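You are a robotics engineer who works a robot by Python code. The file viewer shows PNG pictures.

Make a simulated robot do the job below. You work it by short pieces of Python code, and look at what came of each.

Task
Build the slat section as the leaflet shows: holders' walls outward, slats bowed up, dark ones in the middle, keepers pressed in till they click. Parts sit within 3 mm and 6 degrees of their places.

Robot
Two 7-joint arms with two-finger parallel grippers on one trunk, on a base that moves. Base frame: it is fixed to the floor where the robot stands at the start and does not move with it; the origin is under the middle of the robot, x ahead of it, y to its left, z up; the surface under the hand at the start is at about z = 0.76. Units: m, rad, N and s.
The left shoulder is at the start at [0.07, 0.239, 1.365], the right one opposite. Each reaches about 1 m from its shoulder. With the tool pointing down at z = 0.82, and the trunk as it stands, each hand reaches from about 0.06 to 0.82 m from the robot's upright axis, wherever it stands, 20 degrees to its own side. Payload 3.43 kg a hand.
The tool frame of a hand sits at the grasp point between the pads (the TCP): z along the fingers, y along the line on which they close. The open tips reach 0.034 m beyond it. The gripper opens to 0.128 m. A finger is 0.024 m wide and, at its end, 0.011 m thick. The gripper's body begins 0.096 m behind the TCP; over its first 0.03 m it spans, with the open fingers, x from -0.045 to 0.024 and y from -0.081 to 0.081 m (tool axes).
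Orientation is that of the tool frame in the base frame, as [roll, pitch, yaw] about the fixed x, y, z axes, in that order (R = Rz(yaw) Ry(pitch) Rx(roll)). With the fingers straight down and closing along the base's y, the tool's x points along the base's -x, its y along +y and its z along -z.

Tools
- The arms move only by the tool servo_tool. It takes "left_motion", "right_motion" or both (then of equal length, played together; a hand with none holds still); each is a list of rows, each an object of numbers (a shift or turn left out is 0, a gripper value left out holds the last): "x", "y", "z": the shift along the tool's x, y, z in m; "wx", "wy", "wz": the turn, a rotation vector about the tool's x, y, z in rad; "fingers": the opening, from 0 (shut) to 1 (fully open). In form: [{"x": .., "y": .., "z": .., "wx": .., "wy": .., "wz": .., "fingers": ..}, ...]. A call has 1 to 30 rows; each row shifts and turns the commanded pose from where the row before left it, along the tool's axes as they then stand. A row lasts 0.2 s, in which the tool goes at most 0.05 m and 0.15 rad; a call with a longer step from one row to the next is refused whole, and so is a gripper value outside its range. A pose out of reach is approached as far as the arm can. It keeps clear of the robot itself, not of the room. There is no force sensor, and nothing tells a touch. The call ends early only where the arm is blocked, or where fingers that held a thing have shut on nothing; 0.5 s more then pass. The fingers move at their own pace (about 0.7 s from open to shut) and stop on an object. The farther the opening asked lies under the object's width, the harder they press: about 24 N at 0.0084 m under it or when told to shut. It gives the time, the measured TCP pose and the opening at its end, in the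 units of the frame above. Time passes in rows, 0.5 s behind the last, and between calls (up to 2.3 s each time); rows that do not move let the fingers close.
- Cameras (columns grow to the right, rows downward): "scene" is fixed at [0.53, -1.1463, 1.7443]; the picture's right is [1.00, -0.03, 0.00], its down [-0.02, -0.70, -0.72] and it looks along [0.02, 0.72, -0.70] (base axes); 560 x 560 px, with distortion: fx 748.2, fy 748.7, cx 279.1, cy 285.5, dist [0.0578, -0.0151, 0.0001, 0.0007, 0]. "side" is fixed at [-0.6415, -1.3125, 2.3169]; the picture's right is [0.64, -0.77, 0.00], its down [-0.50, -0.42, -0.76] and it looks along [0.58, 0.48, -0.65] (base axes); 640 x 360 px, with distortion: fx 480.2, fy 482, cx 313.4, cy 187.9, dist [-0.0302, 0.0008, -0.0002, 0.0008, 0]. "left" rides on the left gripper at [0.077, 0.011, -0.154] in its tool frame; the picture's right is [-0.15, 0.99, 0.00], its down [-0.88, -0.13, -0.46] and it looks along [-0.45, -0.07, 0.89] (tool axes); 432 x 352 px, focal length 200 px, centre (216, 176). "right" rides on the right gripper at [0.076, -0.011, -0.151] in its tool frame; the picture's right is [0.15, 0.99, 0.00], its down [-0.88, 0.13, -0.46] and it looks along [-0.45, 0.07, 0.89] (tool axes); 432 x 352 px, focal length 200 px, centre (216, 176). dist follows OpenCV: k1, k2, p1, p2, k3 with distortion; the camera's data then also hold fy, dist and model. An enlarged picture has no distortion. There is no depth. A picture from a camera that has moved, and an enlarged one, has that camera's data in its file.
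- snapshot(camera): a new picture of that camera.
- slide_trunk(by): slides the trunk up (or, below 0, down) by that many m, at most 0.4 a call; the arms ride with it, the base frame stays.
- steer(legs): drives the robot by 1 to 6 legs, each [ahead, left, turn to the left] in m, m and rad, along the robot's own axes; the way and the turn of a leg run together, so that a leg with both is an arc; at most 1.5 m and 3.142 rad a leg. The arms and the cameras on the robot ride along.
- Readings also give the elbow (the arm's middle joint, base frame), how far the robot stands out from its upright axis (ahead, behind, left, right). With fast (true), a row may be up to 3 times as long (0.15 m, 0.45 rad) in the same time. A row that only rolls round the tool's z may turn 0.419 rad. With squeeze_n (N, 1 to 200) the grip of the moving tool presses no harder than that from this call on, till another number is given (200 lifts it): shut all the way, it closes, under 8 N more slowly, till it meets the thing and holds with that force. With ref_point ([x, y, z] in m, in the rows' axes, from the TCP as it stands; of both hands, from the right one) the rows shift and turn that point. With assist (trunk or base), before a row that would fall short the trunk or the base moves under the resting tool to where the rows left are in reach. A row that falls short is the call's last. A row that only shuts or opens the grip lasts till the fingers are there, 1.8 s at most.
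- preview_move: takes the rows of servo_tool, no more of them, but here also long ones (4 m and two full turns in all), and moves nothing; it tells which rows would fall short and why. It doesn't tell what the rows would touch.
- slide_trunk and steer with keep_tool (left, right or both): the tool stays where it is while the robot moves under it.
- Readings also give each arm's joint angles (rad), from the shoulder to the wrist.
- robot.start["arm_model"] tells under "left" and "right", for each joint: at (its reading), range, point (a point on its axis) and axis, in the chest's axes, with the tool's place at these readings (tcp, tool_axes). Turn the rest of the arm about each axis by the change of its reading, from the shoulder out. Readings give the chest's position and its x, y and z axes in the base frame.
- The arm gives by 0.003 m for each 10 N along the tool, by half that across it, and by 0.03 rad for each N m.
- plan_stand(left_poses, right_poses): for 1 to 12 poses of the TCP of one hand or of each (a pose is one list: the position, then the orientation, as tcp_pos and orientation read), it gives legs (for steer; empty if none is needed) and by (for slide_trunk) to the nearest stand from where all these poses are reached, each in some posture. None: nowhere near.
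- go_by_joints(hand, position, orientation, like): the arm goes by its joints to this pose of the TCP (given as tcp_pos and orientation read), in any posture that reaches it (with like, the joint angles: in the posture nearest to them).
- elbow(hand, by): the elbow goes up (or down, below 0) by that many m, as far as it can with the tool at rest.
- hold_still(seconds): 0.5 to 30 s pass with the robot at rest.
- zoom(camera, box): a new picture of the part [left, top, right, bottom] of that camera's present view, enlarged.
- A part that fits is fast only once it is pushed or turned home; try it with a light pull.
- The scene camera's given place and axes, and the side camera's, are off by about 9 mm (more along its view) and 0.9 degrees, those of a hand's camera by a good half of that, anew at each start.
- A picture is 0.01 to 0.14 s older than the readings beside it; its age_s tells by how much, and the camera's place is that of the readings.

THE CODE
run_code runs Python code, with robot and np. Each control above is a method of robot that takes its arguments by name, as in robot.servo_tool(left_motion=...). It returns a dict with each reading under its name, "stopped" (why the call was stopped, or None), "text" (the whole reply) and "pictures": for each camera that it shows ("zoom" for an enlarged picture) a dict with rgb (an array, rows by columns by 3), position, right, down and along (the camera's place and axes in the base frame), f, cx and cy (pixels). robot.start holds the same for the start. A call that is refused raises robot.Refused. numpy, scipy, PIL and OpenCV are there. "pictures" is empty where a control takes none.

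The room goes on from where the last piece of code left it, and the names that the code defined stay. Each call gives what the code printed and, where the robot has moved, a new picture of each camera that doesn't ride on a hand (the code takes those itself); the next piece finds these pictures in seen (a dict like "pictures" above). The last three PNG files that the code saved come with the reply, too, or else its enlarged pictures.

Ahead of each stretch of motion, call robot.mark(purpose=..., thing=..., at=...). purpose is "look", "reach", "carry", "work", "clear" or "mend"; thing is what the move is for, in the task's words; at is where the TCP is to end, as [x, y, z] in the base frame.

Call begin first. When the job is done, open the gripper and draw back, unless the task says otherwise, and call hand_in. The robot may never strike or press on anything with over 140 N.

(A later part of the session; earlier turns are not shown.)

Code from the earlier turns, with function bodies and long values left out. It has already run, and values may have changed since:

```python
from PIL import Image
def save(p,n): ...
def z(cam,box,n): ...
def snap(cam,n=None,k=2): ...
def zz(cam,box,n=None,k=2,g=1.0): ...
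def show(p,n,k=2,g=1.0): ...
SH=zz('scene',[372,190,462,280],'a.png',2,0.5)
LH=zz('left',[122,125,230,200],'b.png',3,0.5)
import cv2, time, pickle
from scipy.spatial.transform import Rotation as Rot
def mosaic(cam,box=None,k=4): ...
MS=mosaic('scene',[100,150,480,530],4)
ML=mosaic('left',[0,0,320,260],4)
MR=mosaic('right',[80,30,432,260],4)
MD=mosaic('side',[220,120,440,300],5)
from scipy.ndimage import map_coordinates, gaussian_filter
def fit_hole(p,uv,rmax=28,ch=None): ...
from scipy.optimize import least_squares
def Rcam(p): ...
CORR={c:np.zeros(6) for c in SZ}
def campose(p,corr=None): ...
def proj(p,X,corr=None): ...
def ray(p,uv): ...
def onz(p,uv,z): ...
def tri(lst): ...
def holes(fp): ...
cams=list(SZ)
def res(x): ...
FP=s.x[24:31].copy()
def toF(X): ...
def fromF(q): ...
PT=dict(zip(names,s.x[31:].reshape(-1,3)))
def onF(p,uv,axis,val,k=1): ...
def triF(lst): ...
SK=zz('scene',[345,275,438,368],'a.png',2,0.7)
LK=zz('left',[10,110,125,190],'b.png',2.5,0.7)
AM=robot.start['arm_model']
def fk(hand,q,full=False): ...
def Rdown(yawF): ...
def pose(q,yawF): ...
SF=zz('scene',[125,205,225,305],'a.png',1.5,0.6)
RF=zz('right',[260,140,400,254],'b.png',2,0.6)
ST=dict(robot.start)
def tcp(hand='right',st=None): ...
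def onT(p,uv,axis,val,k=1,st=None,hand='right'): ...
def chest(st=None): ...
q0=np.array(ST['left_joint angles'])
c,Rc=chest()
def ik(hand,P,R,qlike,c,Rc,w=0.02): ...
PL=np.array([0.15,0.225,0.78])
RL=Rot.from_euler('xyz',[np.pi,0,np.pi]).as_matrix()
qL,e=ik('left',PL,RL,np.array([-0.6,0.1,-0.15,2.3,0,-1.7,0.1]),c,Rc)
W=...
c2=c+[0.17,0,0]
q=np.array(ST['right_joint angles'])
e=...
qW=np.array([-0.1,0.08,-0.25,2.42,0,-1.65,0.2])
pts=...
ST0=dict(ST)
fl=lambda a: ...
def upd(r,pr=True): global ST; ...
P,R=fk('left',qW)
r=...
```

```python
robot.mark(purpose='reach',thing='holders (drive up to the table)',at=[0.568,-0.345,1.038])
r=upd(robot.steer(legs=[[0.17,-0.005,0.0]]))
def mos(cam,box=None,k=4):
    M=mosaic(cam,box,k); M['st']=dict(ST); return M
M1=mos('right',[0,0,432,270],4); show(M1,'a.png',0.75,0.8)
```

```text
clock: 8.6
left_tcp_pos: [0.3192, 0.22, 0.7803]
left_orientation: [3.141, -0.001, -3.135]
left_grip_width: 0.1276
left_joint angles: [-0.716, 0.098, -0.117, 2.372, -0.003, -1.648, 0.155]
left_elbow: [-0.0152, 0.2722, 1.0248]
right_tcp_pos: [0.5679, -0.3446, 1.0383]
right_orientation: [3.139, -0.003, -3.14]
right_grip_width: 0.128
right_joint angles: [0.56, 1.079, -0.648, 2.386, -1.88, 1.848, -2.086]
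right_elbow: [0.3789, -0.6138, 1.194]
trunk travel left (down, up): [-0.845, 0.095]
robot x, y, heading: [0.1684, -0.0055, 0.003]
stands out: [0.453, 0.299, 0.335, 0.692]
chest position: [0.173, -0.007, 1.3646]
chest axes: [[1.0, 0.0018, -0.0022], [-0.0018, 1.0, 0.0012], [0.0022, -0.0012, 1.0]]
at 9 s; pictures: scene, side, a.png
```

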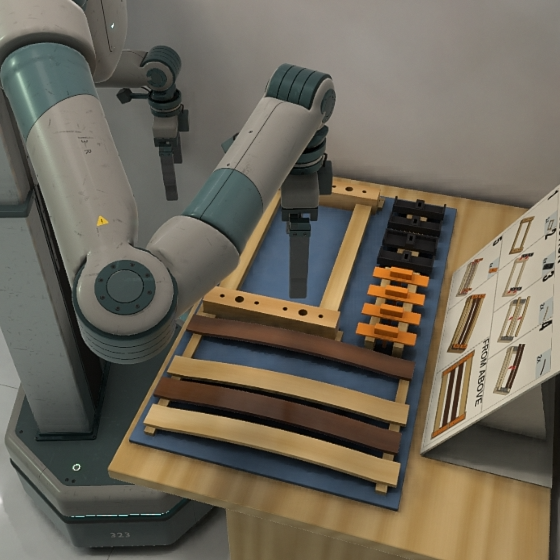

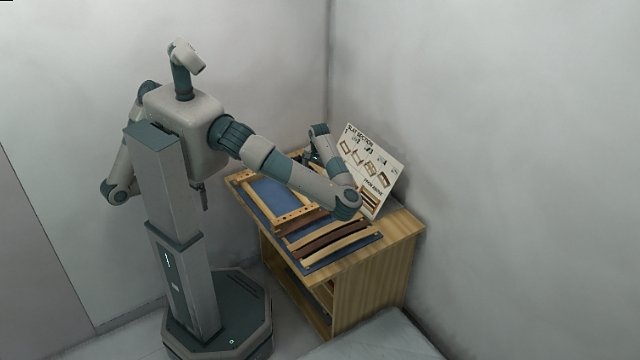

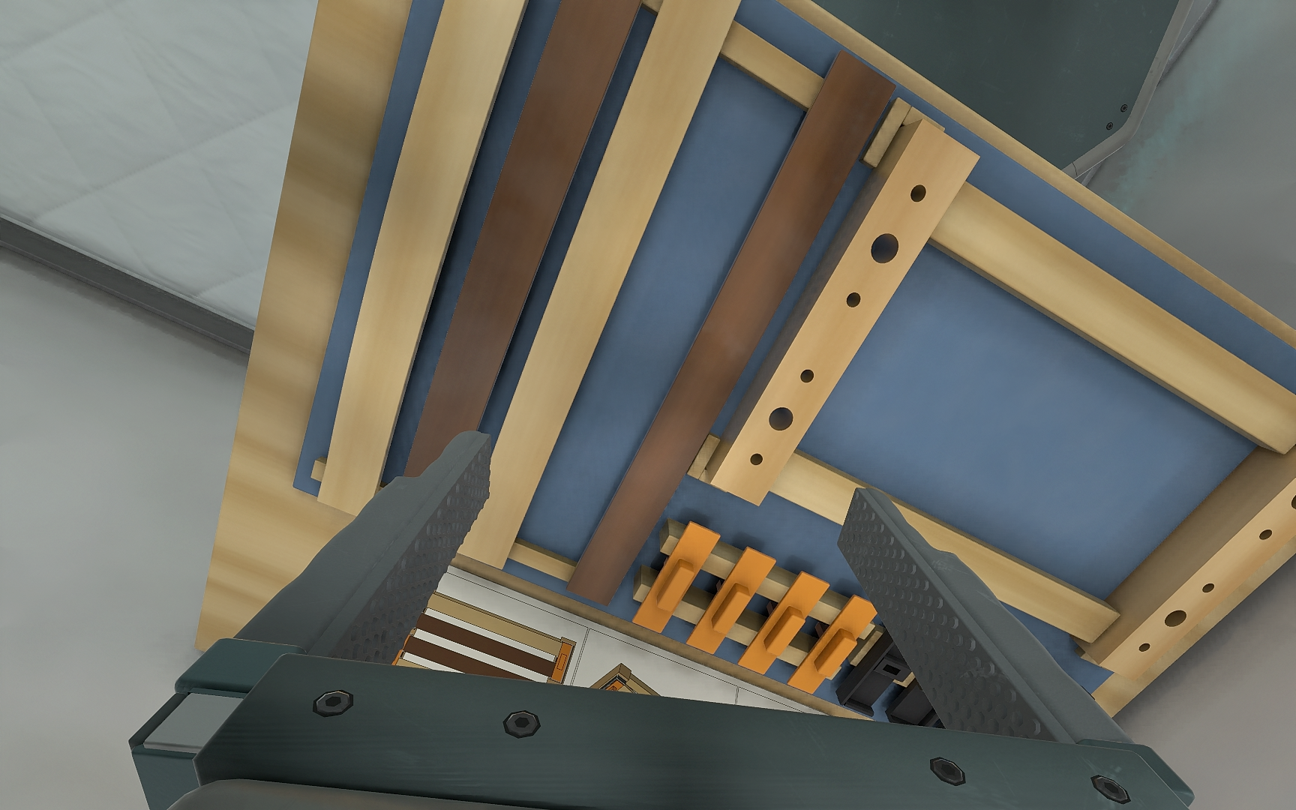

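```python
def auto_holes(M,keys=None,pr=False,tol=25):
    H=holes(FP); M['obs']={}; h,w=M['rgb'].shape[:2]
    for k in (keys or H):
        r0=0.008 if k[1] in '14' else 0.00425
        th=np.linspace(0,2*np.pi,24,endpoint=False); ring=H[k]+r0*np.c_[np.cos(th),np.sin(th),0*th]
        t,R=campose(M)
        if ((H[k]-t)@R)[2]<0.02: continue
        uv=proj(M,H[k]); rr=proj(M,ring); rad=np.linalg.norm(rr-uv,axis=1)
        if not(rad.max()+2<uv[0]<w-rad.max()-2 and rad.max()+2<uv[1]<h-rad.max()-2): continue
        try: c_,ax,res_=fit_hole(M,uv,rad.max()*1.35+3)
        except Exception as e: continue
        ok=res_<0.25 and abs(max(ax)/2/rad.max()-1)<0.1 and abs(min(ax)/2/rad.min()-1)<0.12 and np.linalg.norm(c_-uv)<tol
        if pr: print(k,ok,(c_-uv).round(2),round(max(ax)/2/rad.max(),3),round(res_,2))
        if ok: M['obs'][k]=c_-(np.array(cv2.fitEllipse(rr.astype(np.float32))[0])-uv)
    return list(M['obs'])
auto_holes(M1,pr=True)
M1['rough']={k:tuple(np.array(v)/0.75) for k,v in {'s3a':(840,50),'s3b':(895,84),'s3d':(566,592),'s3c':(608,607),'s2c':(502,569),'s0d':(317,501),'mat_pn':(292,487),'Bn_in':(980,154),'Bn_out':(922,118),'Bc_out':(710,482),'Bc_in':(759,506),'k0a':(690,520),'k0b':(720,535),'k0c':(661,633),'k0d':(632,622),'k3d':(787,684),'k3c':(812,694),'k3a':(854,595),'Ac_in':(1099,665),'h0':(891,670)}.items()}
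T1=zz('right',[128,118,200,177]);T2=zz('right',[252,142,324,201]);T3=zz('scene',[255,195,349,305])
for T in(T1,T2,T3): T['st']=dict(ST)
def tile(ps,n,k=2,g=0.6):
    ims=[]
    for p in ps:
        a=(np.clip(np.asarray(p['rgb'] if isinstance(p,dict) else p)/255.,0,1)**g*255).astype(np.uint8); ims.append(cv2.resize(a,None,fx=k,fy=k,interpolation=cv2.INTER_CUBIC))
    h=max(a.shape[0] for a in ims); Image.fromarray(np.hstack([np.pad(a,((0,h-a.shape[0]),(0,0),(0,0))) for a in ims])).save(n)
tile([T1,T2],'a.png',1.5);show(T3,'b.png',1.5,0.6)
```

```text
A2 True [1.04 6.01] 0.999 0.09
A3 True [1.12 5.69] 0.999 0.07
A4 True [1.13 5.54] 0.998 0.09
A5 True [1.16 5.43] 0.981 0.14
B0 True [1.69 7.58] 0.997 0.08
B1 True [1.74 6.98] 0.988 0.1
B2 True [1.66 6.77] 0.995 0.1
B3 True [1.64 6.12] 0.994 0.07
B4 True [1.6  5.69] 0.997 0.08
B5 True [1.51 5.58] 0.997 0.09
at 9 s; pictures: a.png, b.png
```

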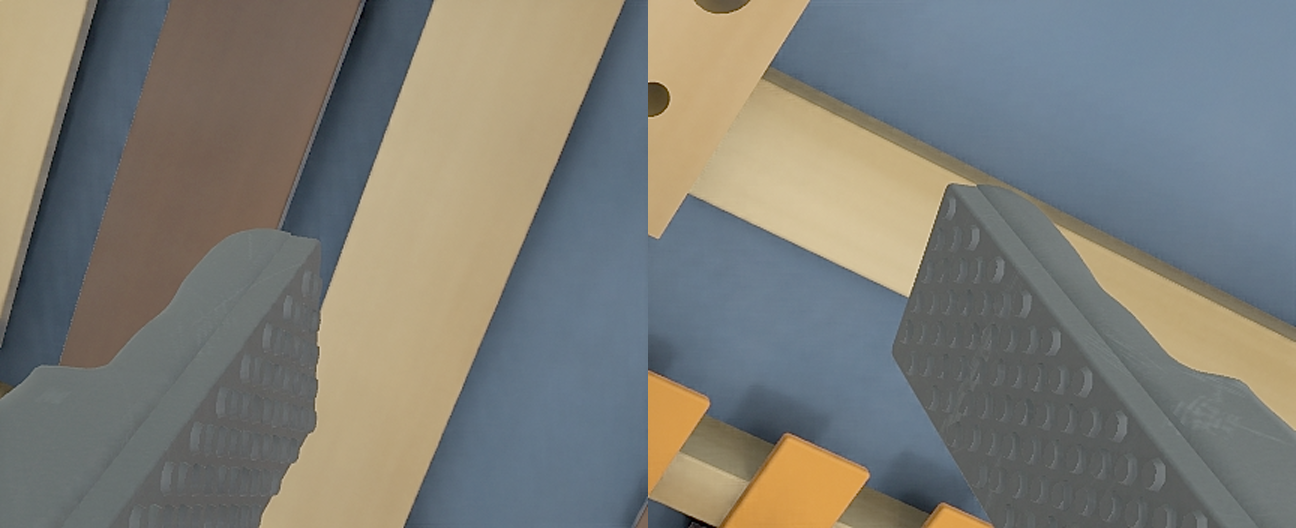

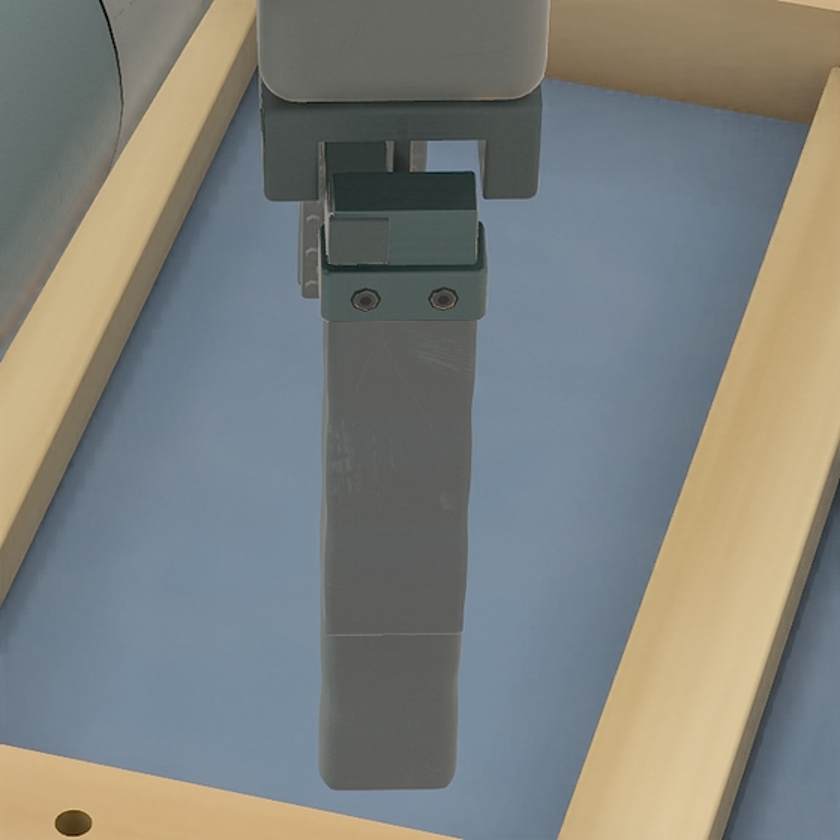

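```python
px=lambda uv,k:(np.array(uv,float)+0.5)/k-0.5
def mount_of(M,hand='right'):
    P,R=tcp(hand,M['st']); return (np.array(M['position'])-P)@R, R.T@Rcam(M)
for M in(MR,M1): t_,R_=mount_of(M); print(t_,Rot.from_matrix(R_).as_rotvec())
ST1=dict(ST)
hviews=[ML,MR,M1]; fviews=[MS,MD]
hw=0.0106
TOOLOBS=[(T1,(hw,-.064,.034),px((321,239),1.5),1.0),(T2,(hw,.064,.034),px((300,183),1.5),1.0),(T2,(-hw,.064,.034),px((244,351),1.5),1.0)]
LTOOL=[((hw,-.0638,.034),(595,648)),((-hw,-.0638,.034),(619,724)),((hw,.0638,.034),(1095,582)),((-hw,.0638,.034),(1095,661))]
SCOBS=[(SF,MR,(0,-.069,.034),px((416,775),1.5),2.0),(SF,MR,(-hw,.064,.034),px((547,235),1.5),1.5),(T3,M1,(0,-.069,.034),px((387,789),1.5),2.0),(T3,M1,(hw,.064,.034),px((303,297),1.5),1.5)]
SIG={'scene':[.007,.007,.012]+[.012]*3,'side':[.007,.007,.012]+[.012]*3,'left':[.005,.005,.008]+[.008]*3,'right':[.005,.005,.008]+[.008]*3}
def BA(pr=True):
    global FP,PT
    names=sorted({k for M in hviews+fviews for k in M.get('rough',{})}); nh=len(hviews)
    def res(x,det=False):
        corr={c:x[6*i:6*i+6] for i,c in enumerate(cams)}; H=holes(x[24:31]); A=x[31:31+6*nh].reshape(-1,6); P=dict(zip(names,x[31+6*nh:].reshape(-1,3)))
        r=[corr[c]/SIG[c] for c in cams]
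        for M,a in zip(hviews,A):
            Pt,Rt=tcp(M['cam'],M['st']); M['adj']=np.r_[a[:3]+np.cross(a[3:],M['position']-Pt),a[3:]]; M['dtool']=a
            r.append(a/([.0006]*3+[.002]*3)/(3 if M['cam']=='left' else 1))
        for M in hviews+fviews:
            if M['obs']: r.append((proj(M,[H[k] for k in M['obs']],corr)-np.array(list(M['obs'].values()))).ravel()/0.25)
            if M.get('rough'): r.append((proj(M,[P[k] for k in M['rough']],corr)-np.array(list(M['rough'].values()))+0.4).ravel()/1.5)
        e=[]
        for p,X,uv,sg in TOOLOBS:
            Pt,Rt=tcp('right',p['st']); e.append((proj(p,Pt+Rt@np.array(X),corr)-uv)/sg)
        for X,uv in LTOOL:
            Pt,Rt=tcp('left',ST0); e.append((proj({k:v for k,v in ML.items() if k!='adj'},Pt+Rt@np.array(X),corr)-uv+0.4)/1.0)
        for p,M,X,uv,sg in SCOBS:
            Pt,Rt=tcp('right',M['st']); a=M['dtool']; d=Rt@np.array(X); e.append((proj(p,Pt+a[:3]+d+np.cross(a[3:],d),corr)-uv)/sg)
        if det: print(np.array(e).round(1).tolist())
        return np.concatenate(r+e)
    x0=np.r_[np.concatenate([CORR[c] for c in cams]),FP,np.concatenate([M.get('dtool',np.zeros(6)) for M in hviews]),np.concatenate([PT[k] for k in names])]
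    s=least_squares(res,x0,x_scale='jac'); res(s.x,pr)
    for i,c in enumerate(cams): CORR[c]=s.x[6*i:6*i+6].copy()
    FP=s.x[24:31].copy(); PT=dict(zip(names,s.x[31+6*nh:].reshape(-1,3)))
    if pr:
        sd=np.sqrt(np.diag(np.linalg.inv(s.jac.T@s.jac)))
        print(s.cost,len(s.fun)); [print(c,CORR[c]*1000,sd[6*i:6*i+6].round(4)*1000) for i,c in enumerate(cams)]; print(FP*1000,sd[24:31]*1000)
        for M in hviews: print(M['cam'],M['dtool']*1000)
BA()
for k in ['h0','h1','h2','h3','k0a','k0c','k3a','k3c','mat_nn','mat_pn','mat_pp']: print(k,toF(PT[k])*1000)
```

```text
[ 0.076  -0.0111 -0.1497] [-0.3879 -0.3379  1.3935]
[ 0.0736 -0.0113 -0.15  ] [-0.3893 -0.3362  1.3954]
[[-0.9, 0.2], [-1.3, 2.8], [0.5, -5.3], [0.6, 1.9], [-0.5, -2.2], [-0.3, 0.9], [0.7, -0.5], [3.1, -4.2], [0.1, 1.0], [-1.7, -4.2], [1.0, 0.9]]
124.02734488639474 382
scene [  1.9065   7.4458   6.4836   2.8352 -10.164   -6.9853] [1.6 0.9 2.  0.7 1.3 1.2]
side [ 0.5699  2.4614 14.5759  4.6132  0.7078 -8.6314] [3.9 3.7 4.1 1.6 1.8 1.6]
left [ 3.1036 -3.0496 -5.5342  4.7891  5.6322 -3.5716] [1.1 1.  0.4 4.8 4.7 1.9]
right [ -8.4415  -3.6884 -14.2914   1.1813   3.406   -9.2565] [0.4 0.4 0.3 1.6 1.6 1.3]
[ 584.2187  -68.5973  812.7624 -301.395   182.1811   57.1523   31.5303] [0.649  0.7052 0.7468 1.5774 0.3516 0.1065 0.0614]
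left [-5.2133 -4.9265  0.9553 -5.0868  1.1637  5.9867]
right [ 1.3739  0.2364  0.1049  3.9981 -3.8549 -1.761 ]
right [-0.8228  0.331  -0.123   3.643   2.2757 -0.7229]
h0 [202.5222  19.5462 803.5304]
h1 [201.626   73.6179 803.7967]
h2 [201.9203 127.7767 803.8524]
h3 [201.5745 181.6805 804.4046]
k0a [ 152.8884 -199.1133  807.4597]
k0c [ 250.791  -173.0515  808.0729]
k3a [153.2143 -54.2221 807.7001]
k3c [250.8446 -28.613  807.795 ]
mat_nn [-137.3114 -476.7561  770.0117]
mat_pn [ 275.6138 -477.428   772.2341]
mat_pp [275.0676 231.3393 771.9391]
at 9 s; pictures: none, as the robot has not moved
```

```python
MOUNT={'right':(np.array([.076,-.011,-.151]),Rot.from_rotvec([-0.3886,-0.337,1.3945]).as_matrix()),'left':(np.array([.077,.011,-.154]),mount_of(ML,'left')[1])}
def fixpose(M):
    if M['cam'] in MOUNT:
        P,R=tcp(M['cam'],M['st']); t_,R_=MOUNT[M['cam']]; Rw=R@R_
        M.setdefault('given',M['position']); M['position']=P+R@t_; M['right'],M['down'],M['along']=Rw.T
    return M
for M in (ML,MR,M1,T1,T2,LH,LK,RF): fixpose(M)
def mos(cam,box=None,k=4):
    M=mosaic(cam,box,k); M['st']=dict(ST); return fixpose(M)
def zz(cam,box,n=None,k=2,g=1.0):
    r=robot.zoom(camera=cam,box=fl(box)); p=r['pictures']['zoom']; p['cam']=cam; p['st']=dict(ST); fixpose(p)
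    if n: show(p,n,k,g)
    return p
GP=np.array([0.0106,0.0,0.0,0.005]) # half width, half-opening offset, tip z offset, tip thickness
def gX(X,g):
    x,y,z_=X
    if x==0: return np.array([0,-(0.064+g[1]+g[3]),z_+g[2]])
    return np.array([np.sign(x)*g[0],y+np.sign(y)*g[1],z_+g[2]])
def BA(pr=True):
    global FP,PT,GP
    names=sorted({k for M in hviews+fviews for k in M.get('rough',{})}); nh=len(hviews)
    def res(x,det=False):
        g=x[-4:]; x=x[:-4]
        corr={c:x[6*i:6*i+6] for i,c in enumerate(cams)}; H=holes(x[24:31]); A=x[31:31+6*nh].reshape(-1,6); P=dict(zip(names,x[31+6*nh:].reshape(-1,3)))
        r=[corr[c]/SIG[c] for c in cams]+[(g-[.0106,0,0,.005])/[.002,.001,.0007,.003]]
        for M,a in zip(hviews,A):
            Pt,Rt=tcp(M['cam'],M['st']); M['adj']=np.r_[a[:3]+np.cross(a[3:],M['position']-Pt),a[3:]]; M['dtool']=a
            r.append(a/([.0005]*3+[.002]*3)/(3 if M['cam']=='left' else 1))
        for M in hviews+fviews:
            if M['obs']: r.append((proj(M,[H[k] for k in M['obs']],corr)-np.array(list(M['obs'].values()))).ravel()/0.25)
            if M.get('rough'): r.append((proj(M,[P[k] for k in M['rough']],corr)-np.array(list(M['rough'].values()))+0.4).ravel()/1.5)
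        e=[]
        for p,X,uv,sg in TOOLOBS:
            Pt,Rt=tcp('right',p['st']); e.append((proj({k:v for k,v in p.items() if k!='adj'},Pt+Rt@gX(X,g),corr)-uv)/sg)
        for X,uv in LTOOL:
            Pt,Rt=tcp('left',ST0); e.append((proj({k:v for k,v in ML.items() if k!='adj'},Pt+Rt@gX(X,g),corr)-uv+0.4)/1.5)
        for p,M,X,uv,sg in SCOBS:
            Pt,Rt=tcp('right',M['st']); a=M['dtool']; d=Rt@gX(X,g); e.append((proj(p,Pt+a[:3]+d+np.cross(a[3:],d),corr)-uv)/sg)
        if det: print(np.array(e).round(1).tolist())
        return np.concatenate(r+e)
    x0=np.r_[np.concatenate([CORR[c] for c in cams]),FP,np.concatenate([M.get('dtool',np.zeros(6)) for M in hviews]),np.concatenate([PT[k] for k in names]),GP]
    s=least_squares(res,x0,x_scale='jac'); res(s.x,pr)
    for i,c in enumerate(cams): CORR[c]=s.x[6*i:6*i+6].copy()
    FP=s.x[24:31].copy(); PT=dict(zip(names,s.x[31+6*nh:-4].reshape(-1,3))); GP=s.x[-4:].copy()
    if pr:
        sd=np.sqrt(np.diag(np.linalg.inv(s.jac.T@s.jac)))
        print(s.cost,len(s.fun),GP*1000); [print(c,(CORR[c]*1000).round(1),sd[6*i:6*i+6].round(4)*1000) for i,c in enumerate(cams)]; print((FP*1000).round(2),(sd[24:31]*1000).round(2))
        for M in hviews: print(M['cam'],(M['dtool']*1000).round(2))
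BA()
for k in ['h0','h1','h2','h3','k0a','k0c','k3a','k3c','mat_nn','mat_pn','mat_pp']: print(k,toF(PT[k])*1000)
```

```text
[[-0.3, 0.1], [0.2, 0.5], [-0.1, -0.6], [0.1, -0.3], [0.4, 0.0], [-0.4, -1.0], [0.2, 1.5], [1.3, 0.1], [-0.9, 0.1], [-0.4, -0.3], [-0.2, -0.1]]
54.69785231933174 386 [11.4345  0.6599  0.0186  9.2322]
scene [-0.4  9.7 -4.6  3.7 -7.5 -5.6] [1.5 1.1 2.8 0.7 1.3 1.2]
side [-0.1  3.5 -5.3  5.   1.6 -6.7] [3.9 3.7 5.3 1.6 1.8 1.6]
left [ 4.6 -3.3 -6.5  2.4  3.8 -3.8] [1.1 1.1 1.1 4.8 4.7 2.6]
right [ -9.6  -2.3 -14.6   1.6   5.3  -4.7] [0.4 0.5 1.  1.6 1.6 1.3]
[ 586.24  -66.23  810.29 -304.03  184.23   57.75   31.86] [0.61 0.74 1.06 1.53 0.44 0.14 0.08]
left [-1.32 -1.36  0.43 -3.88  2.35  3.88]
right [-0.15  0.15  0.17  0.02 -0.56 -0.13]
right [ 0.31  0.06 -0.18  0.82  0.37 -0.81]
h0 [204.6892  19.753  801.0942]
h1 [203.7661  74.433  801.3435]
h2 [204.0642 129.1927 801.4229]
h3 [203.7137 183.6849 802.0102]
k0a [ 154.5052 -201.3667  805.0158]
k0c [ 253.4338 -175.0324  805.7258]
k3a [154.8494 -54.832  805.2439]
k3c [253.5173 -28.964  805.4495]
mat_nn [-138.6135 -482.1361  767.2808]
mat_pn [ 278.3999 -482.7424  769.6214]
mat_pp [278.0041 233.8435 769.3232]
at 9 s; pictures: none, as the robot has not moved
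```

```python
from scipy.spatial.transform import Slerp
LOG=[]
CMD=[tcp()[0].copy(),tcp()[1].copy()]
def rows_from(poses,start,grips=None):
    P,R=start; rows=[]
    for i,(Pn,Rn) in enumerate(poses):
        d=R.T@(Pn-P); w=Rot.from_matrix(R.T@Rn).as_rotvec()
        row=dict(x=d[0],y=d[1],z=d[2],wx=w[0],wy=w[1],wz=w[2]); row={k:round(float(v),6) for k,v in row.items()}
        if grips is not None and grips[i] is not None: row['fingers']=float(np.clip(grips[i]/0.128,0,1))
        rows.append(row); P,R=Pn,Rn
    return rows
def curve(pts,rad=0.03):
    pts=[np.array(p,float) for p in pts]; out=[pts[0]]
    for i in range(1,len(pts)-1):
        a,b,c_=pts[i-1],pts[i],pts[i+1]; la,lc=np.linalg.norm(b-a),np.linalg.norm(c_-b)
        ra=min(rad,la*0.45); rc=min(rad*2,lc*0.45) if i==1 else min(rad,lc*0.45)
        p0=b+(a-b)/la*ra; p2=b+(c_-b)/lc*rc
        out+=[(1-t)**2*p0+2*t*(1-t)*b+t*t*p2 for t in np.linspace(0,1,12)]
    out.append(pts[-1]); out=np.array(out); s=np.r_[0,np.cumsum(np.linalg.norm(np.diff(out,axis=0),axis=1))]
    return out,s
def plan(wps,Rend,start=None,vmax=0.045,wmax=0.14,nmin=1,rot=(0,1),rad=0.03,ease=0.3):
    P0,R0=start or CMD
    out,s=curve([P0]+list(wps),rad); rv=Rot.from_matrix(R0.T@Rend).as_rotvec() if np.ndim(Rend)==2 else np.array(Rend)
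    for n in range(nmin,90):
        t=(np.arange(n)+0.5)/n; v=np.minimum(1,np.minimum(t,1-t)/ease); f=np.cumsum(v)/v.sum()
        g=np.clip((np.arange(1,n+1)/n-rot[0])/(rot[1]-rot[0]),0,1) if rot!=(0,1) else f
        if np.diff(np.r_[0,f]).max()*s[-1]<=vmax and np.diff(np.r_[0,g]).max()*np.linalg.norm(rv)<=wmax: break
    return [(np.array([np.interp(a*s[-1],s,out[:,k]) for k in range(3)]),R0@Rot.from_rotvec(rv*b).as_matrix()) for a,b in zip(f,g)]
def report():
    P,R=tcp(); e=Rot.from_matrix(R@CMD[1].T).as_rotvec()@Rot.from_euler('z',FP[3]).as_matrix()
    print('t',ST['clock'],'tcpF',(toF(P)*1000).round(1),'-cmd',((toF(P)-toF(CMD[0]))*1000).round(1),'rot',(e*1000).round(1),'grip',ST['right_grip_width'],'q',ST['right_joint angles'],'elb',toF(ST['right_elbow']).round(2),'chest z',ST['chest position'][2])
def run(poses,grips=None,start=None,**kw):
    global CMD
    st=start or CMD
    rows=rows_from(poses,st,grips)
    r=robot.servo_tool(right_motion=rows,**kw); upd(r,False); CMD=[poses[-1][0].copy(),poses[-1][1].copy()]
    LOG.append((rows,dict(ST),CMD))
    if r['stopped']: print('STOPPED',r['stopped']); print(r['text'])
    report(); return r
def prev(poses,start=None): print(len(poses),robot.preview_move(right_motion=rows_from(poses,start or CMD))['text'])
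tg=fromF([0.2042,0.0197,0.872]); ps=plan([tg],Rdown(0)); prev(ps)
robot.mark(purpose='reach',thing='first holder',at=fl(fromF([0.2042,0.0197,0.821])))
r=run(ps,[0.044]+[None]*(len(ps)-1)); print(r['text'])
M2=mos('right',[0,0,432,270],4); show(M2,'a.png',0.75,0.6); auto_holes(M2,pr=True)
```

```text
12 every row is in reach
t 11.7 tcpF [202.2  21.1 871.5] -cmd [-2.   1.4 -0.5] rot [-3.6 -1.   7.4] grip 0.0445 q [0.89, 0.358, -1.162, 1.457, -2.217, 1.611, -1.888] elb [ 0.07 -0.29  1.11] chest z 1.3643
clock: 11.7
left_tcp_pos: [0.318, 0.2205, 0.7795]
left_orientation: [-3.14, 0.001, -3.135]
left_grip_width: 0.1276
left_joint angles: [-0.719, 0.098, -0.117, 2.375, -0.003, -1.646, 0.155]
left_elbow: [-0.0191, 0.2706, 1.0223]
right_tcp_pos: [0.7855, -0.1066, 0.8715]
right_orientation: [-3.138, 0.001, 2.845]
right_grip_width: 0.0445
right_joint angles: [0.89, 0.358, -1.162, 1.457, -2.217, 1.611, -1.888]
right_elbow: [0.5678, -0.3667, 1.1146]
right joints allow a turn about the tool's z of: [5.236, -1.222]
trunk travel left (down, up): [-0.845, 0.095]
robot x, y, heading: [0.1682, -0.0054, 0.003]
stands out: [0.671, 0.299, 0.336, 0.445]
chest position: [0.1723, -0.0056, 1.3643]
chest axes: [[1.0, 0.0018, -0.0019], [-0.0018, 1.0, 0.0001], [0.0019, -0.0001, 1.0]]
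A5 True [-0.08  0.04] 1.003 0.1
at 12 s; pictures: scene, side, a.png
```

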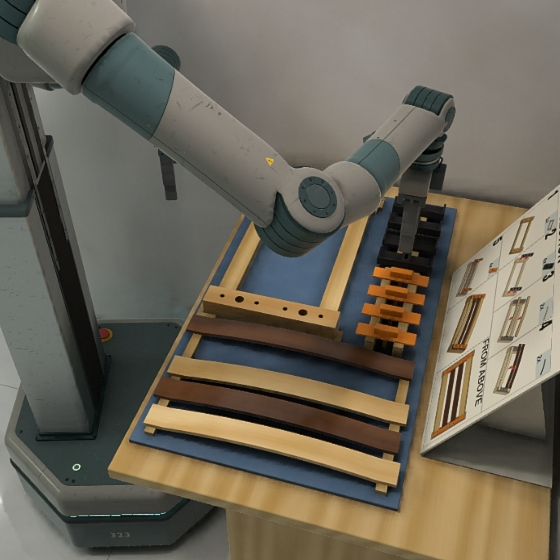

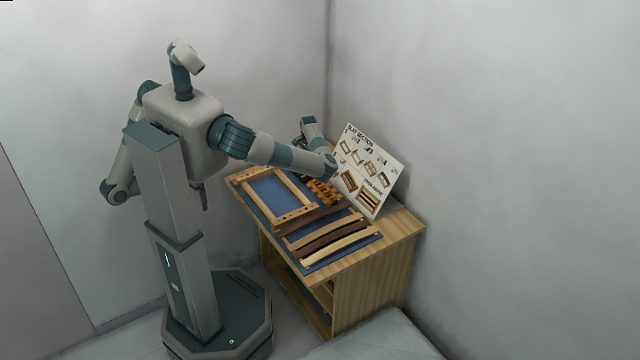

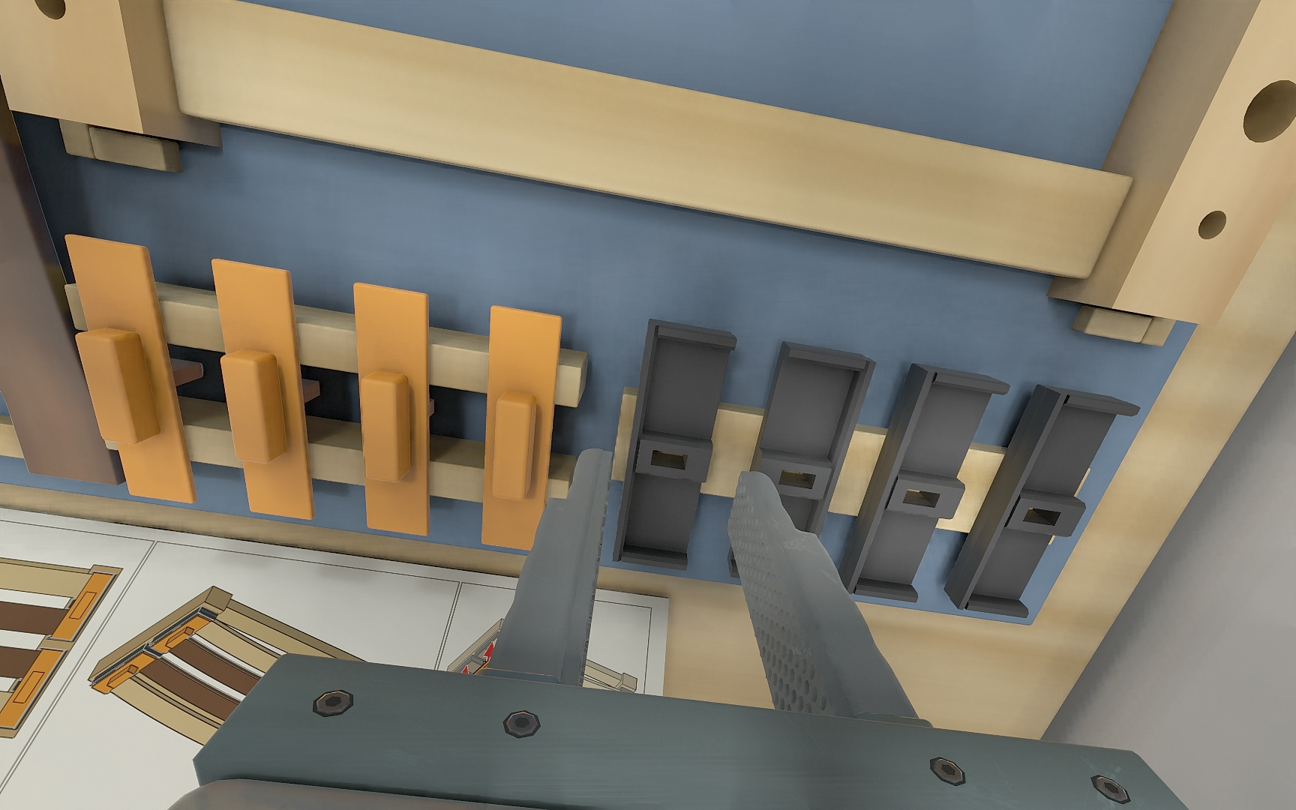

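```python
def rect(a,b,c_,a0=0,b0=0): 
    p=[(a0-a,b0-b,c_),(a0+a,b0-b,c_),(a0+a,b0+b,c_),(a0-a,b0+b,c_)]; return [(p[i],p[(i+1)%4]) for i in range(4)]
def Tw(x): # x: u,v,z (F), rotvec about u,v, yaw -> world
    R=Rot.from_euler('z',FP[3]).as_matrix()@Rot.from_rotvec([x[3],x[4],0]).as_matrix()@Rot.from_euler('z',x[5]).as_matrix()
    return fromF(x[:3]),R
def overlay(p,items,n,k=2,g=0.5,pts=None,crop=None):
    a=(np.clip(np.asarray(p['rgb'])/255.,0,1)**g*255).astype(np.uint8); a=cv2.resize(a,None,fx=k,fy=k,interpolation=cv2.INTER_CUBIC)
    for (P,R),segs,col in items:
        for s0,s1 in segs:
            uv=(proj(p,[P+R@np.array(s0),P+R@np.array(s1)])+0.5)*k-0.5
            cv2.line(a,tuple(int(v) for v in uv[0]*16),tuple(int(v) for v in uv[1]*16),col,1,cv2.LINE_AA,4)
    if pts is not None:
        for uv in pts: cv2.circle(a,tuple(int(v) for v in ((np.array(uv)+0.5)*k-0.5)*16),20,(255,0,0),-1,cv2.LINE_AA,4)
    if crop is not None: a=a[int(crop[1]*k):int(crop[3]*k),int(crop[0]*k):int(crop[2]*k)]
    if n: Image.fromarray(a).save(n)
    return a
HL,HW,HH=0.0515,0.0168,0.0163
hsegs=rect(HL,HW,HH)+rect(HL,HW,0)+rect(.0034,.00715,HH)
Z2=mos('right',[185,95,275,200],6)
overlay(Z2,[(Tw([.2042,.0197,.8012-HH,0,0,np.pi]),hsegs,(0,255,0))],'a.png',2); show(Z2,'b.png',2,0.45)
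```

```text
at 12 s; pictures: a.png, b.png
```

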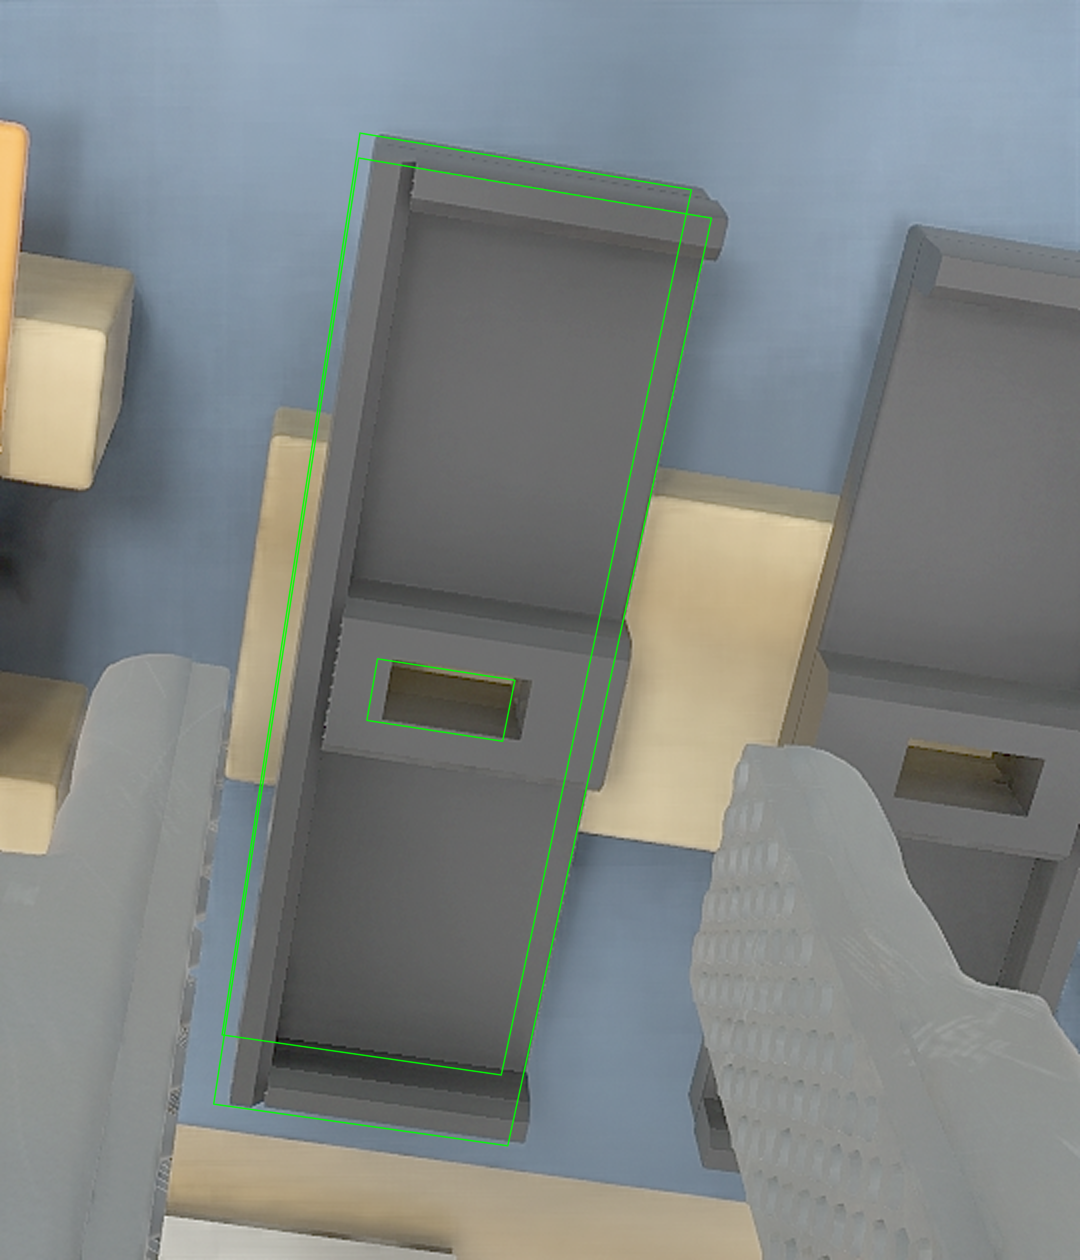

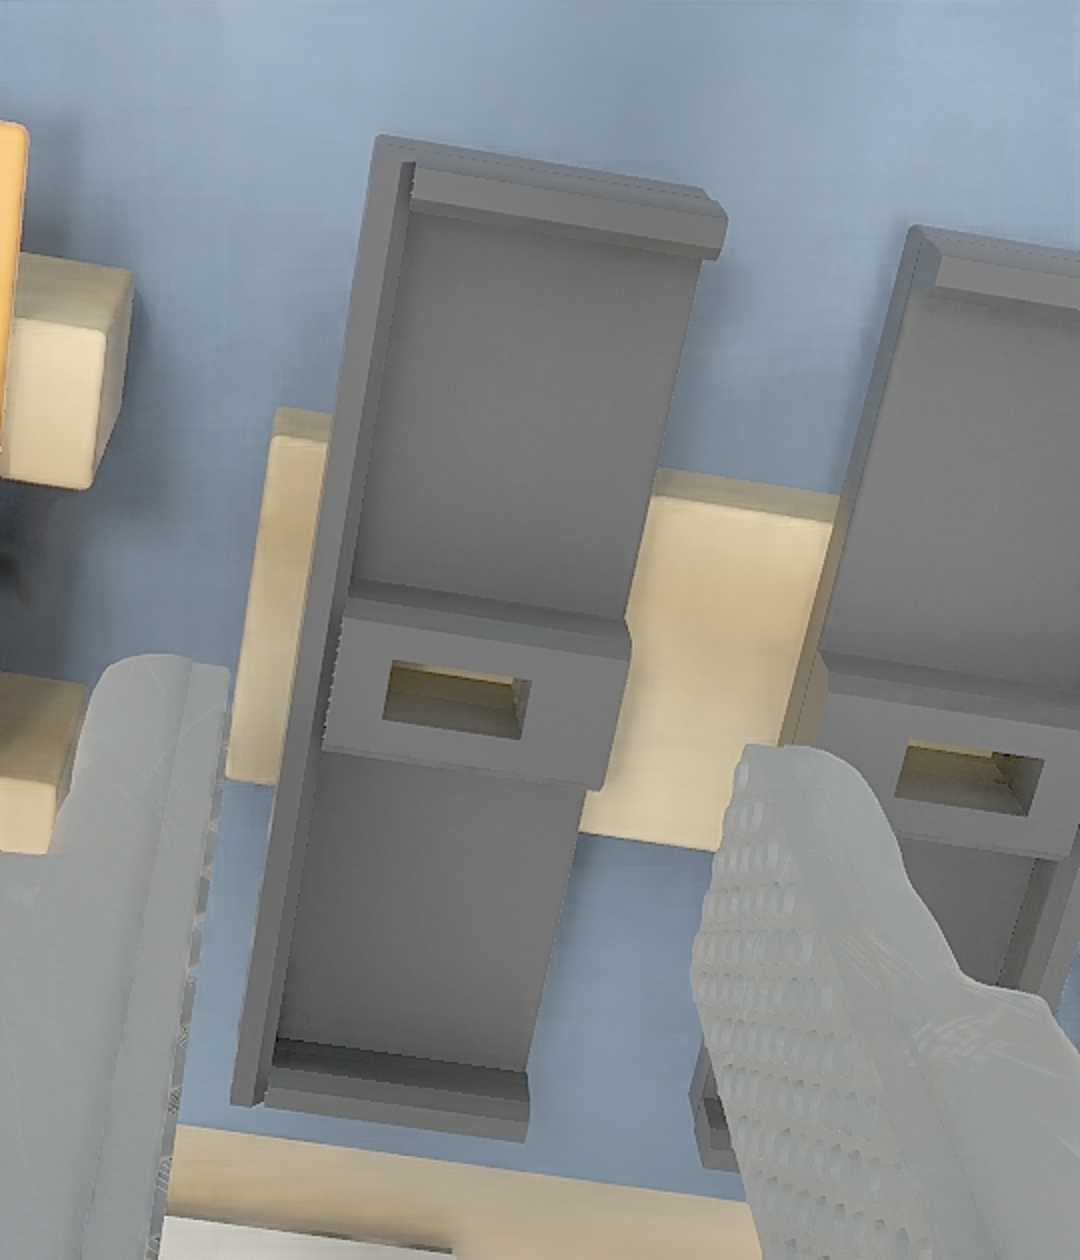

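```python
M2['rough']={k:tuple((np.array(v)+0.0)/0.75) for k,v in {'k0a':(65,235),'k0b':(149,247),'k0c':(194,503),'k0d':(130,495),'k3a':(491,306),'k3b':(562,316),'k3d':(481,544),'h0':(669,461),'h1':(797,480),'h2':(921,498),'h3':(1041,516),'Ac_in':(1113,308),'Ac_out':(1211,324),'Bc_in':(143,133),'Bc_out':(11,111),'mat_pp':(1032,624),'s3d':(29,472)}.items()}
print({k:(np.array(v)-proj(M2,PT[k])).round(1).tolist() for k,v in M2['rough'].items()})
hviews.append(M2)
TOOLOBS+= [(Z2,(hw,-.02225,.034),px((229,667),2),1.5),(Z2,(hw,.02225,.034),px((744,744),2),1.5)]
BA()
print({k:(np.array(v)-proj(M2,PT[k])).round(1).tolist() for k,v in M2['rough'].items()})
for k in ['h0','h1','h2','h3','k0a','k0c','k3a','k3c','mat_nn','mat_pn','mat_pp']: print(k,toF(PT[k])*1000)
```

```text
{'k0a': [11.1, 5.0], 'k0b': [14.8, 2.9], 'k0c': [8.2, 1.3], 'k0d': [9.4, 2.2], 'k3a': [7.4, 1.1], 'k3b': [3.6, -1.2], 'k3d': [6.7, 0.3], 'h0': [5.6, 0.2], 'h1': [4.2, 1.4], 'h2': [3.2, -1.3], 'h3': [0.8, -2.0], 'Ac_in': [-1.3, -3.2], 'Ac_out': [-5.5, -3.5], 'Bc_in': [12.5, 6.1], 'Bc_out': [14.5, 8.2], 'mat_pp': [2.5, -3.2], 's3d': [9.0, -0.3]}
[[-0.2, 0.0], [-0.2, 0.5], [-0.4, -0.7], [-0.2, 0.3], [0.9, -0.1], [0.0, -0.3], [0.3, 0.0], [-0.5, -1.0], [0.2, 1.5], [1.2, 0.1], [-1.0, -0.1], [-0.6, -0.3], [-0.3, -0.2]]
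66.51476982045773 432 [11.4491  0.7506  0.0459  9.4934]
scene [ 0.9  9.7 -7.3  3.4 -8.4 -6.1] [1.3 1.  1.8 0.7 1.  0.9]
side [  0.7   3.6 -10.5   4.9   1.2  -7.4] [3.7 3.7 3.7 1.6 1.6 1.4]
left [ 4.7 -3.2 -6.7  2.6  3.5 -4. ] [1.1 1.1 1.  4.8 4.7 2.6]
right [ -9.5  -2.2 -15.    2.1   5.1  -4.9] [0.3 0.5 0.8 1.5 1.4 1.2]
[ 586.26  -65.3   809.17 -303.14  184.69   57.92   31.95] [0.41 0.45 0.91 1.17 0.27 0.08 0.05]
left [-1.1  -0.09  0.18 -3.14  2.42  4.79]
right [-0.35  0.15 -0.05  0.12 -0.34  0.64]
right [ 0.52  0.21 -0.46  0.8   0.14 -0.01]
right [-0.04 -0.29  0.51 -0.03  0.02 -1.21]
{'k0a': [0.2, 0.9], 'k0b': [1.5, -0.0], 'k0c': [0.1, 0.6], 'k0d': [0.3, 1.0], 'k3a': [0.7, 0.1], 'k3b': [-0.3, -0.6], 'k3d': [0.6, 0.7], 'h0': [0.8, 0.5], 'h1': [0.6, 1.2], 'h2': [0.5, 0.2], 'h3': [0.0, 0.1], 'Ac_in': [-0.5, -1.0], 'Ac_out': [-0.8, -1.0], 'Bc_in': [0.6, 0.7], 'Bc_out': [0.5, 1.2], 'mat_pp': [0.5, -0.3], 's3d': [-0.0, -0.7]}
h0 [205.2762  19.9988 799.8504]
h1 [204.5922  74.7527 800.3557]
h2 [204.541  129.593  800.2034]
h3 [204.2723 184.0183 800.5594]
k0a [ 155.0886 -201.9425  803.9392]
k0c [ 254.189  -175.5644  804.6791]
k3a [155.1713 -54.8369 804.005 ]
k3c [254.2326 -29.0264 804.2758]
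mat_nn [-139.0332 -483.5229  766.1719]
mat_pn [ 279.2293 -484.1341  768.5119]
mat_pp [278.5778 234.658  767.6303]
at 12 s; pictures: none, as the robot has not moved
```

```python
def occl(O,X,boxes):
    # boxes: (P,R,lo,hi); True where the sight line from O to X passes through a box
    out=np.zeros(len(X),bool)
    for P,R,lo,hi in boxes:
        o=(O-P)@R; d=(X-P)@R-o; d=np.where(np.abs(d)<1e-12,1e-12,d)
        t1=(np.array(lo)+1e-4-o)/d; t2=(np.array(hi)-1e-4-o)/d
        tn=np.minimum(t1,t2).max(1); tf=np.maximum(t1,t2).min(1)
        out|=(tn<tf)&(tn<1-1e-4)&(tf>0)
    return out
def hand_boxes(st,m=0.0015):
    P,R=tcp('right',st); w=st['right_grip_width']/2
    B=[]
    for s in(-1,1):
        for (x,t,z0,z1) in((.0125,.011,-.008,.0345),(.0135,.018,-.1,-.002)):
            ys=sorted([s*(w-m*0.5),s*(w+t+m)]); B.append((P,R,(-x-m,ys[0],z0),(x+m,ys[1],z1+m)))
    B.append((P,R,(-.024,-.085,-.11),(.024,.085,-.072)))
    return B
def gimg(p):
    if '_g' not in p: p['_g']=cv2.GaussianBlur((np.asarray(p['rgb']).astype(np.float32)/255+0.01)**0.5,(0,0),0.7)
    return p['_g']
def find_edges(p,X,D,r,thr=0.012):
    uv=proj(p,X); tv=proj(p,X+D*1e-4)-uv; tv/=np.linalg.norm(tv,axis=1)[:,None]+1e-12; nv=np.c_[-tv[:,1],tv[:,0]]
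    g=gimg(p); h,w=g.shape[:2]; s=np.arange(-r,r+.01,0.25)
    prof=0
    for o in(-1.5,0,1.5):
        c_=uv[:,None]+s[None,:,None]*nv[:,None]+o*tv[:,None]
        prof=prof+cv2.remap(g,c_[...,0].astype(np.float32),c_[...,1].astype(np.float32),cv2.INTER_CUBIC)/3
    d=np.linalg.norm(gaussian_filter(np.gradient(prof,axis=1),(0,1.5,0)),axis=2)*4
    i=np.argmax(d*np.exp(-0.5*(s/(r*0.9))**2),1); j=np.arange(len(i))
    for _ in range(3):
        i=np.clip(i,1,len(s)-2); i=i+(d[j,i+1]>d[j,i]).astype(int)-(d[j,i-1]>d[j,i]).astype(int)
    ok=(d[j,i]>thr)&(i>1)&(i<len(s)-2)&(uv[:,0]>r+3)&(uv[:,0]<w-r-4)&(uv[:,1]>r+3)&(uv[:,1]<h-r-4)
    return uv+s[i][:,None]*nv,nv,ok,d[j,i]
def samp(segs,ns):
    X=[];D=[]
    for (a,b),n in zip(segs,ns):
        a=np.array(a,float);b=np.array(b,float); t=(np.arange(n)+1)/(n+1); X.append(a+t[:,None]*(b-a)); D.append(np.tile((b-a)/np.linalg.norm(b-a),(n,1)))
    return np.vstack(X),np.vstack(D)
def edgefit(model,x0,sig,pics,radii=(8,4,2.5,2),step=0.002,extra=(),pr=True):
    # model(x,p) -> list of (P,R,segs,boxes)
    x=np.array(x0,float); x0=x.copy(); sig=np.array(sig,float)
    def geo(x,p,NS=None):
        out=model(x,p); NS=NS or [[int(np.clip(np.linalg.norm(np.subtract(*s_))/step,4,25)) for s_ in o[2]] for o in out]
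        X=[];D=[];B=[]
        for (P,R,segs,bx),ns in zip(out,NS):
            a,d=samp(segs,ns); X.append(P+a@R.T); D.append(d@R.T); B+=[(P,R,lo,hi) for lo,hi in bx]
        return np.vstack(X),np.vstack(D),B,NS
    for r in radii:
        ms=[]
        for p in pics:
            X,D,B,NS=geo(x,p); e,nv,ok,st_=find_edges(p,X,D,r); ok&=~occl(campose(p)[0],X,B+hand_boxes(p['st'])+list(extra)); ms.append((e,nv,ok,NS,np.clip(st_/0.05,0.3,1))); p['_pts']=e[ok]
        def f(y):
            xx=x0+y*sig
            return np.concatenate([(((proj(p,geo(xx,p,NS)[0])-e)*nv).sum(1)*wt)[ok]/0.5 for p,(e,nv,ok,NS,wt) in zip(pics,ms)]+[y])
        s=least_squares(f,(x-x0)/sig,loss='cauchy' if r<5 else 'soft_l1',f_scale=1.5); x=x0+s.x*sig
    if pr: print('n',[int(m[2].sum()) for m in ms],'med px',np.median(np.abs(s.fun[:-len(x)])).round(2)*0.5)
    return x
HD=np.array([0.0515,0.0168,0.0163,0.0080,0.0034,0.0072])
def holder_geo(d=None):
    L,W,H,Fl,a,b=HD if d is None else d
    segs=rect(a,b,H)+rect(L,W,0)+[((-L,W,H),(L,W,H)),((-L+.005,-W,Fl),(-.009,-W,Fl)),((.009,-W,Fl),(L-.005,-W,Fl)),((-.0065,-W,H),(.0065,-W,H)),((L,-W,H),(L,W,H)),((-L,-W,H),(-L,W,H))]
    bx=[((-L,-W,0),(L,W,Fl)),((-L,W-.004,0),(L,W,H)),((-L,-W,0),(-L+.004,W,H)),((L-.004,-W,0),(L,W,H)),((-.0085,-W,0),(.0085,W,H))]
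    return segs,bx
LH['adj']=ML['adj']; LK['adj']=ML['adj']; Z2['adj']=M2['adj']
def hm(x,p): return [Tw([x[7+3*i],x[8+3*i],x[6],0,0,x[9+3*i]])+holder_geo(x[:6]) for i in range(4)]
x0=np.r_[HD,.8002-.0163,np.concatenate([[toF(PT[f'h{i}'])[0],toF(PT[f'h{i}'])[1],0 if i==1 else np.pi] for i in range(4)])]
x=edgefit(hm,x0,[.001]*7+[.002,.002,.02]*4,[SH,LH,M2],radii=(4,3,2,2)); print(x[:7]*1000); print(x[7:].reshape(4,3)*1000)
HD=x[:6].copy(); HP=[np.array([x[7+3*i],x[8+3*i],x[6],0,0,x[9+3*i]]) for i in range(4)]
overlay(M2,[],'a.png',1.5,pts=M2['_pts'],crop=[780,400,1550,850]);
```

```text
n [624, 603, 551] med px 0.245
[ 51.6759  16.9546  16.6191   7.1631   3.2858   7.2851 783.5323]
[[ 204.6411   19.9754 3142.6976]
 [ 204.6359   74.9697   -1.6097]
 [ 204.6461  129.7914 3141.195 ]
 [ 204.64    184.6313 3141.1858]]
at 12 s; pictures: a.png
```

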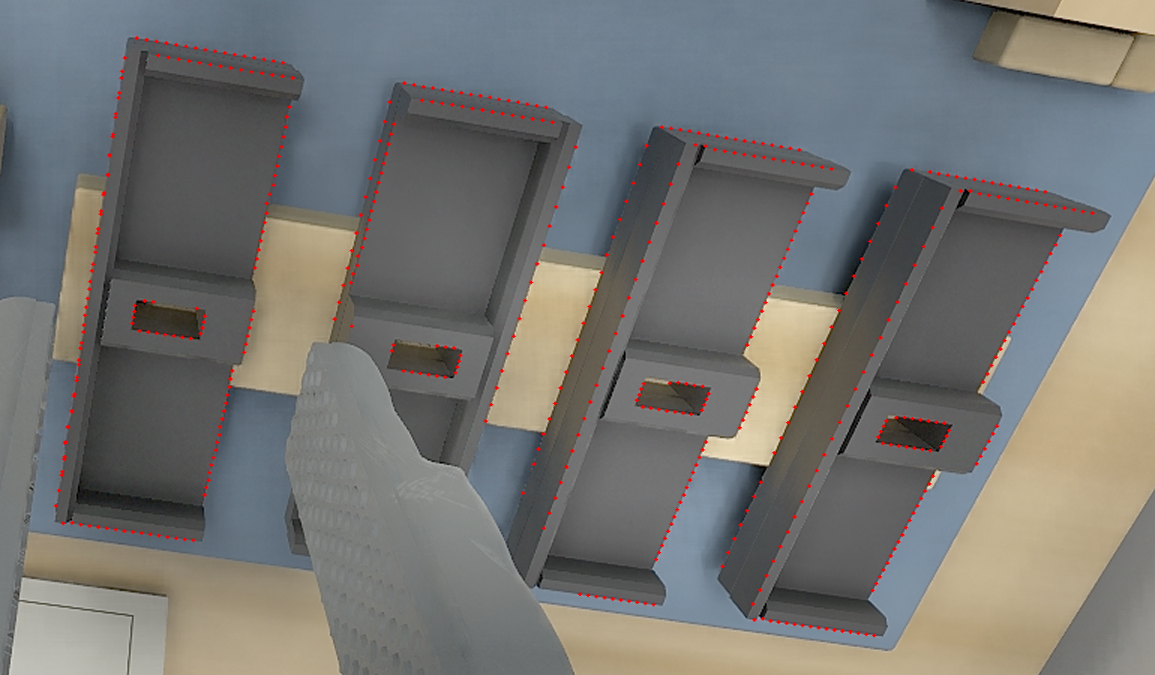

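```python
def move(wpsF,yawR,grip=None,gat=0,**kw):
    sk={k:kw.pop(k) for k in('squeeze_n',) if k in kw}
    st=tcp(); R=Rdown(yawR) if np.isscalar(yawR) else yawR
    ps=plan([fromF(w) for w in wpsF],R,st,**kw)
    g=None
    if grip is not None: g=[None]*len(ps); g[min(gat,len(ps)-1)]=grip
    return run(ps,g,st,**sk)
r=move([[.2046,.0202,.8203]],0,vmax=0.02)
Z3=mos('right',[170,70,300,225],5); show(Z3,'a.png',1.2,0.5)
def fit_part(geo,x0,pics,sig=(.003,.003,.002,.01,.01,.02),radii=(12,6,3,2),**kw):
    return edgefit(lambda x,p:[Tw(x)+geo],x0,sig,pics,radii,**kw)
def inTool(T,st=None):
    P,R=tcp('right',st); return (T[0]-P)@R, R.T@T[1]
x=fit_part(holder_geo(),HP[0],[Z3]); print(x*1000,inTool(Tw(x))[0]*1000)
```

```text
t 13.2 tcpF [204.8  19.8 821.7] -cmd [ 0.2 -0.4  1.4] rot [-4.6  1.  -2.5] grip 0.0445 q [0.843, 0.326, -1.178, 1.346, -2.264, 1.518, -1.934] elb [ 0.06 -0.28  1.1 ] chest z 1.3645
n [139] med px 0.275
[ 205.0108   19.7636  783.7698    7.8674   13.8245 3145.7527] [-0.2905  0.1082 37.9298]
at 13 s; pictures: scene, side, a.png
```

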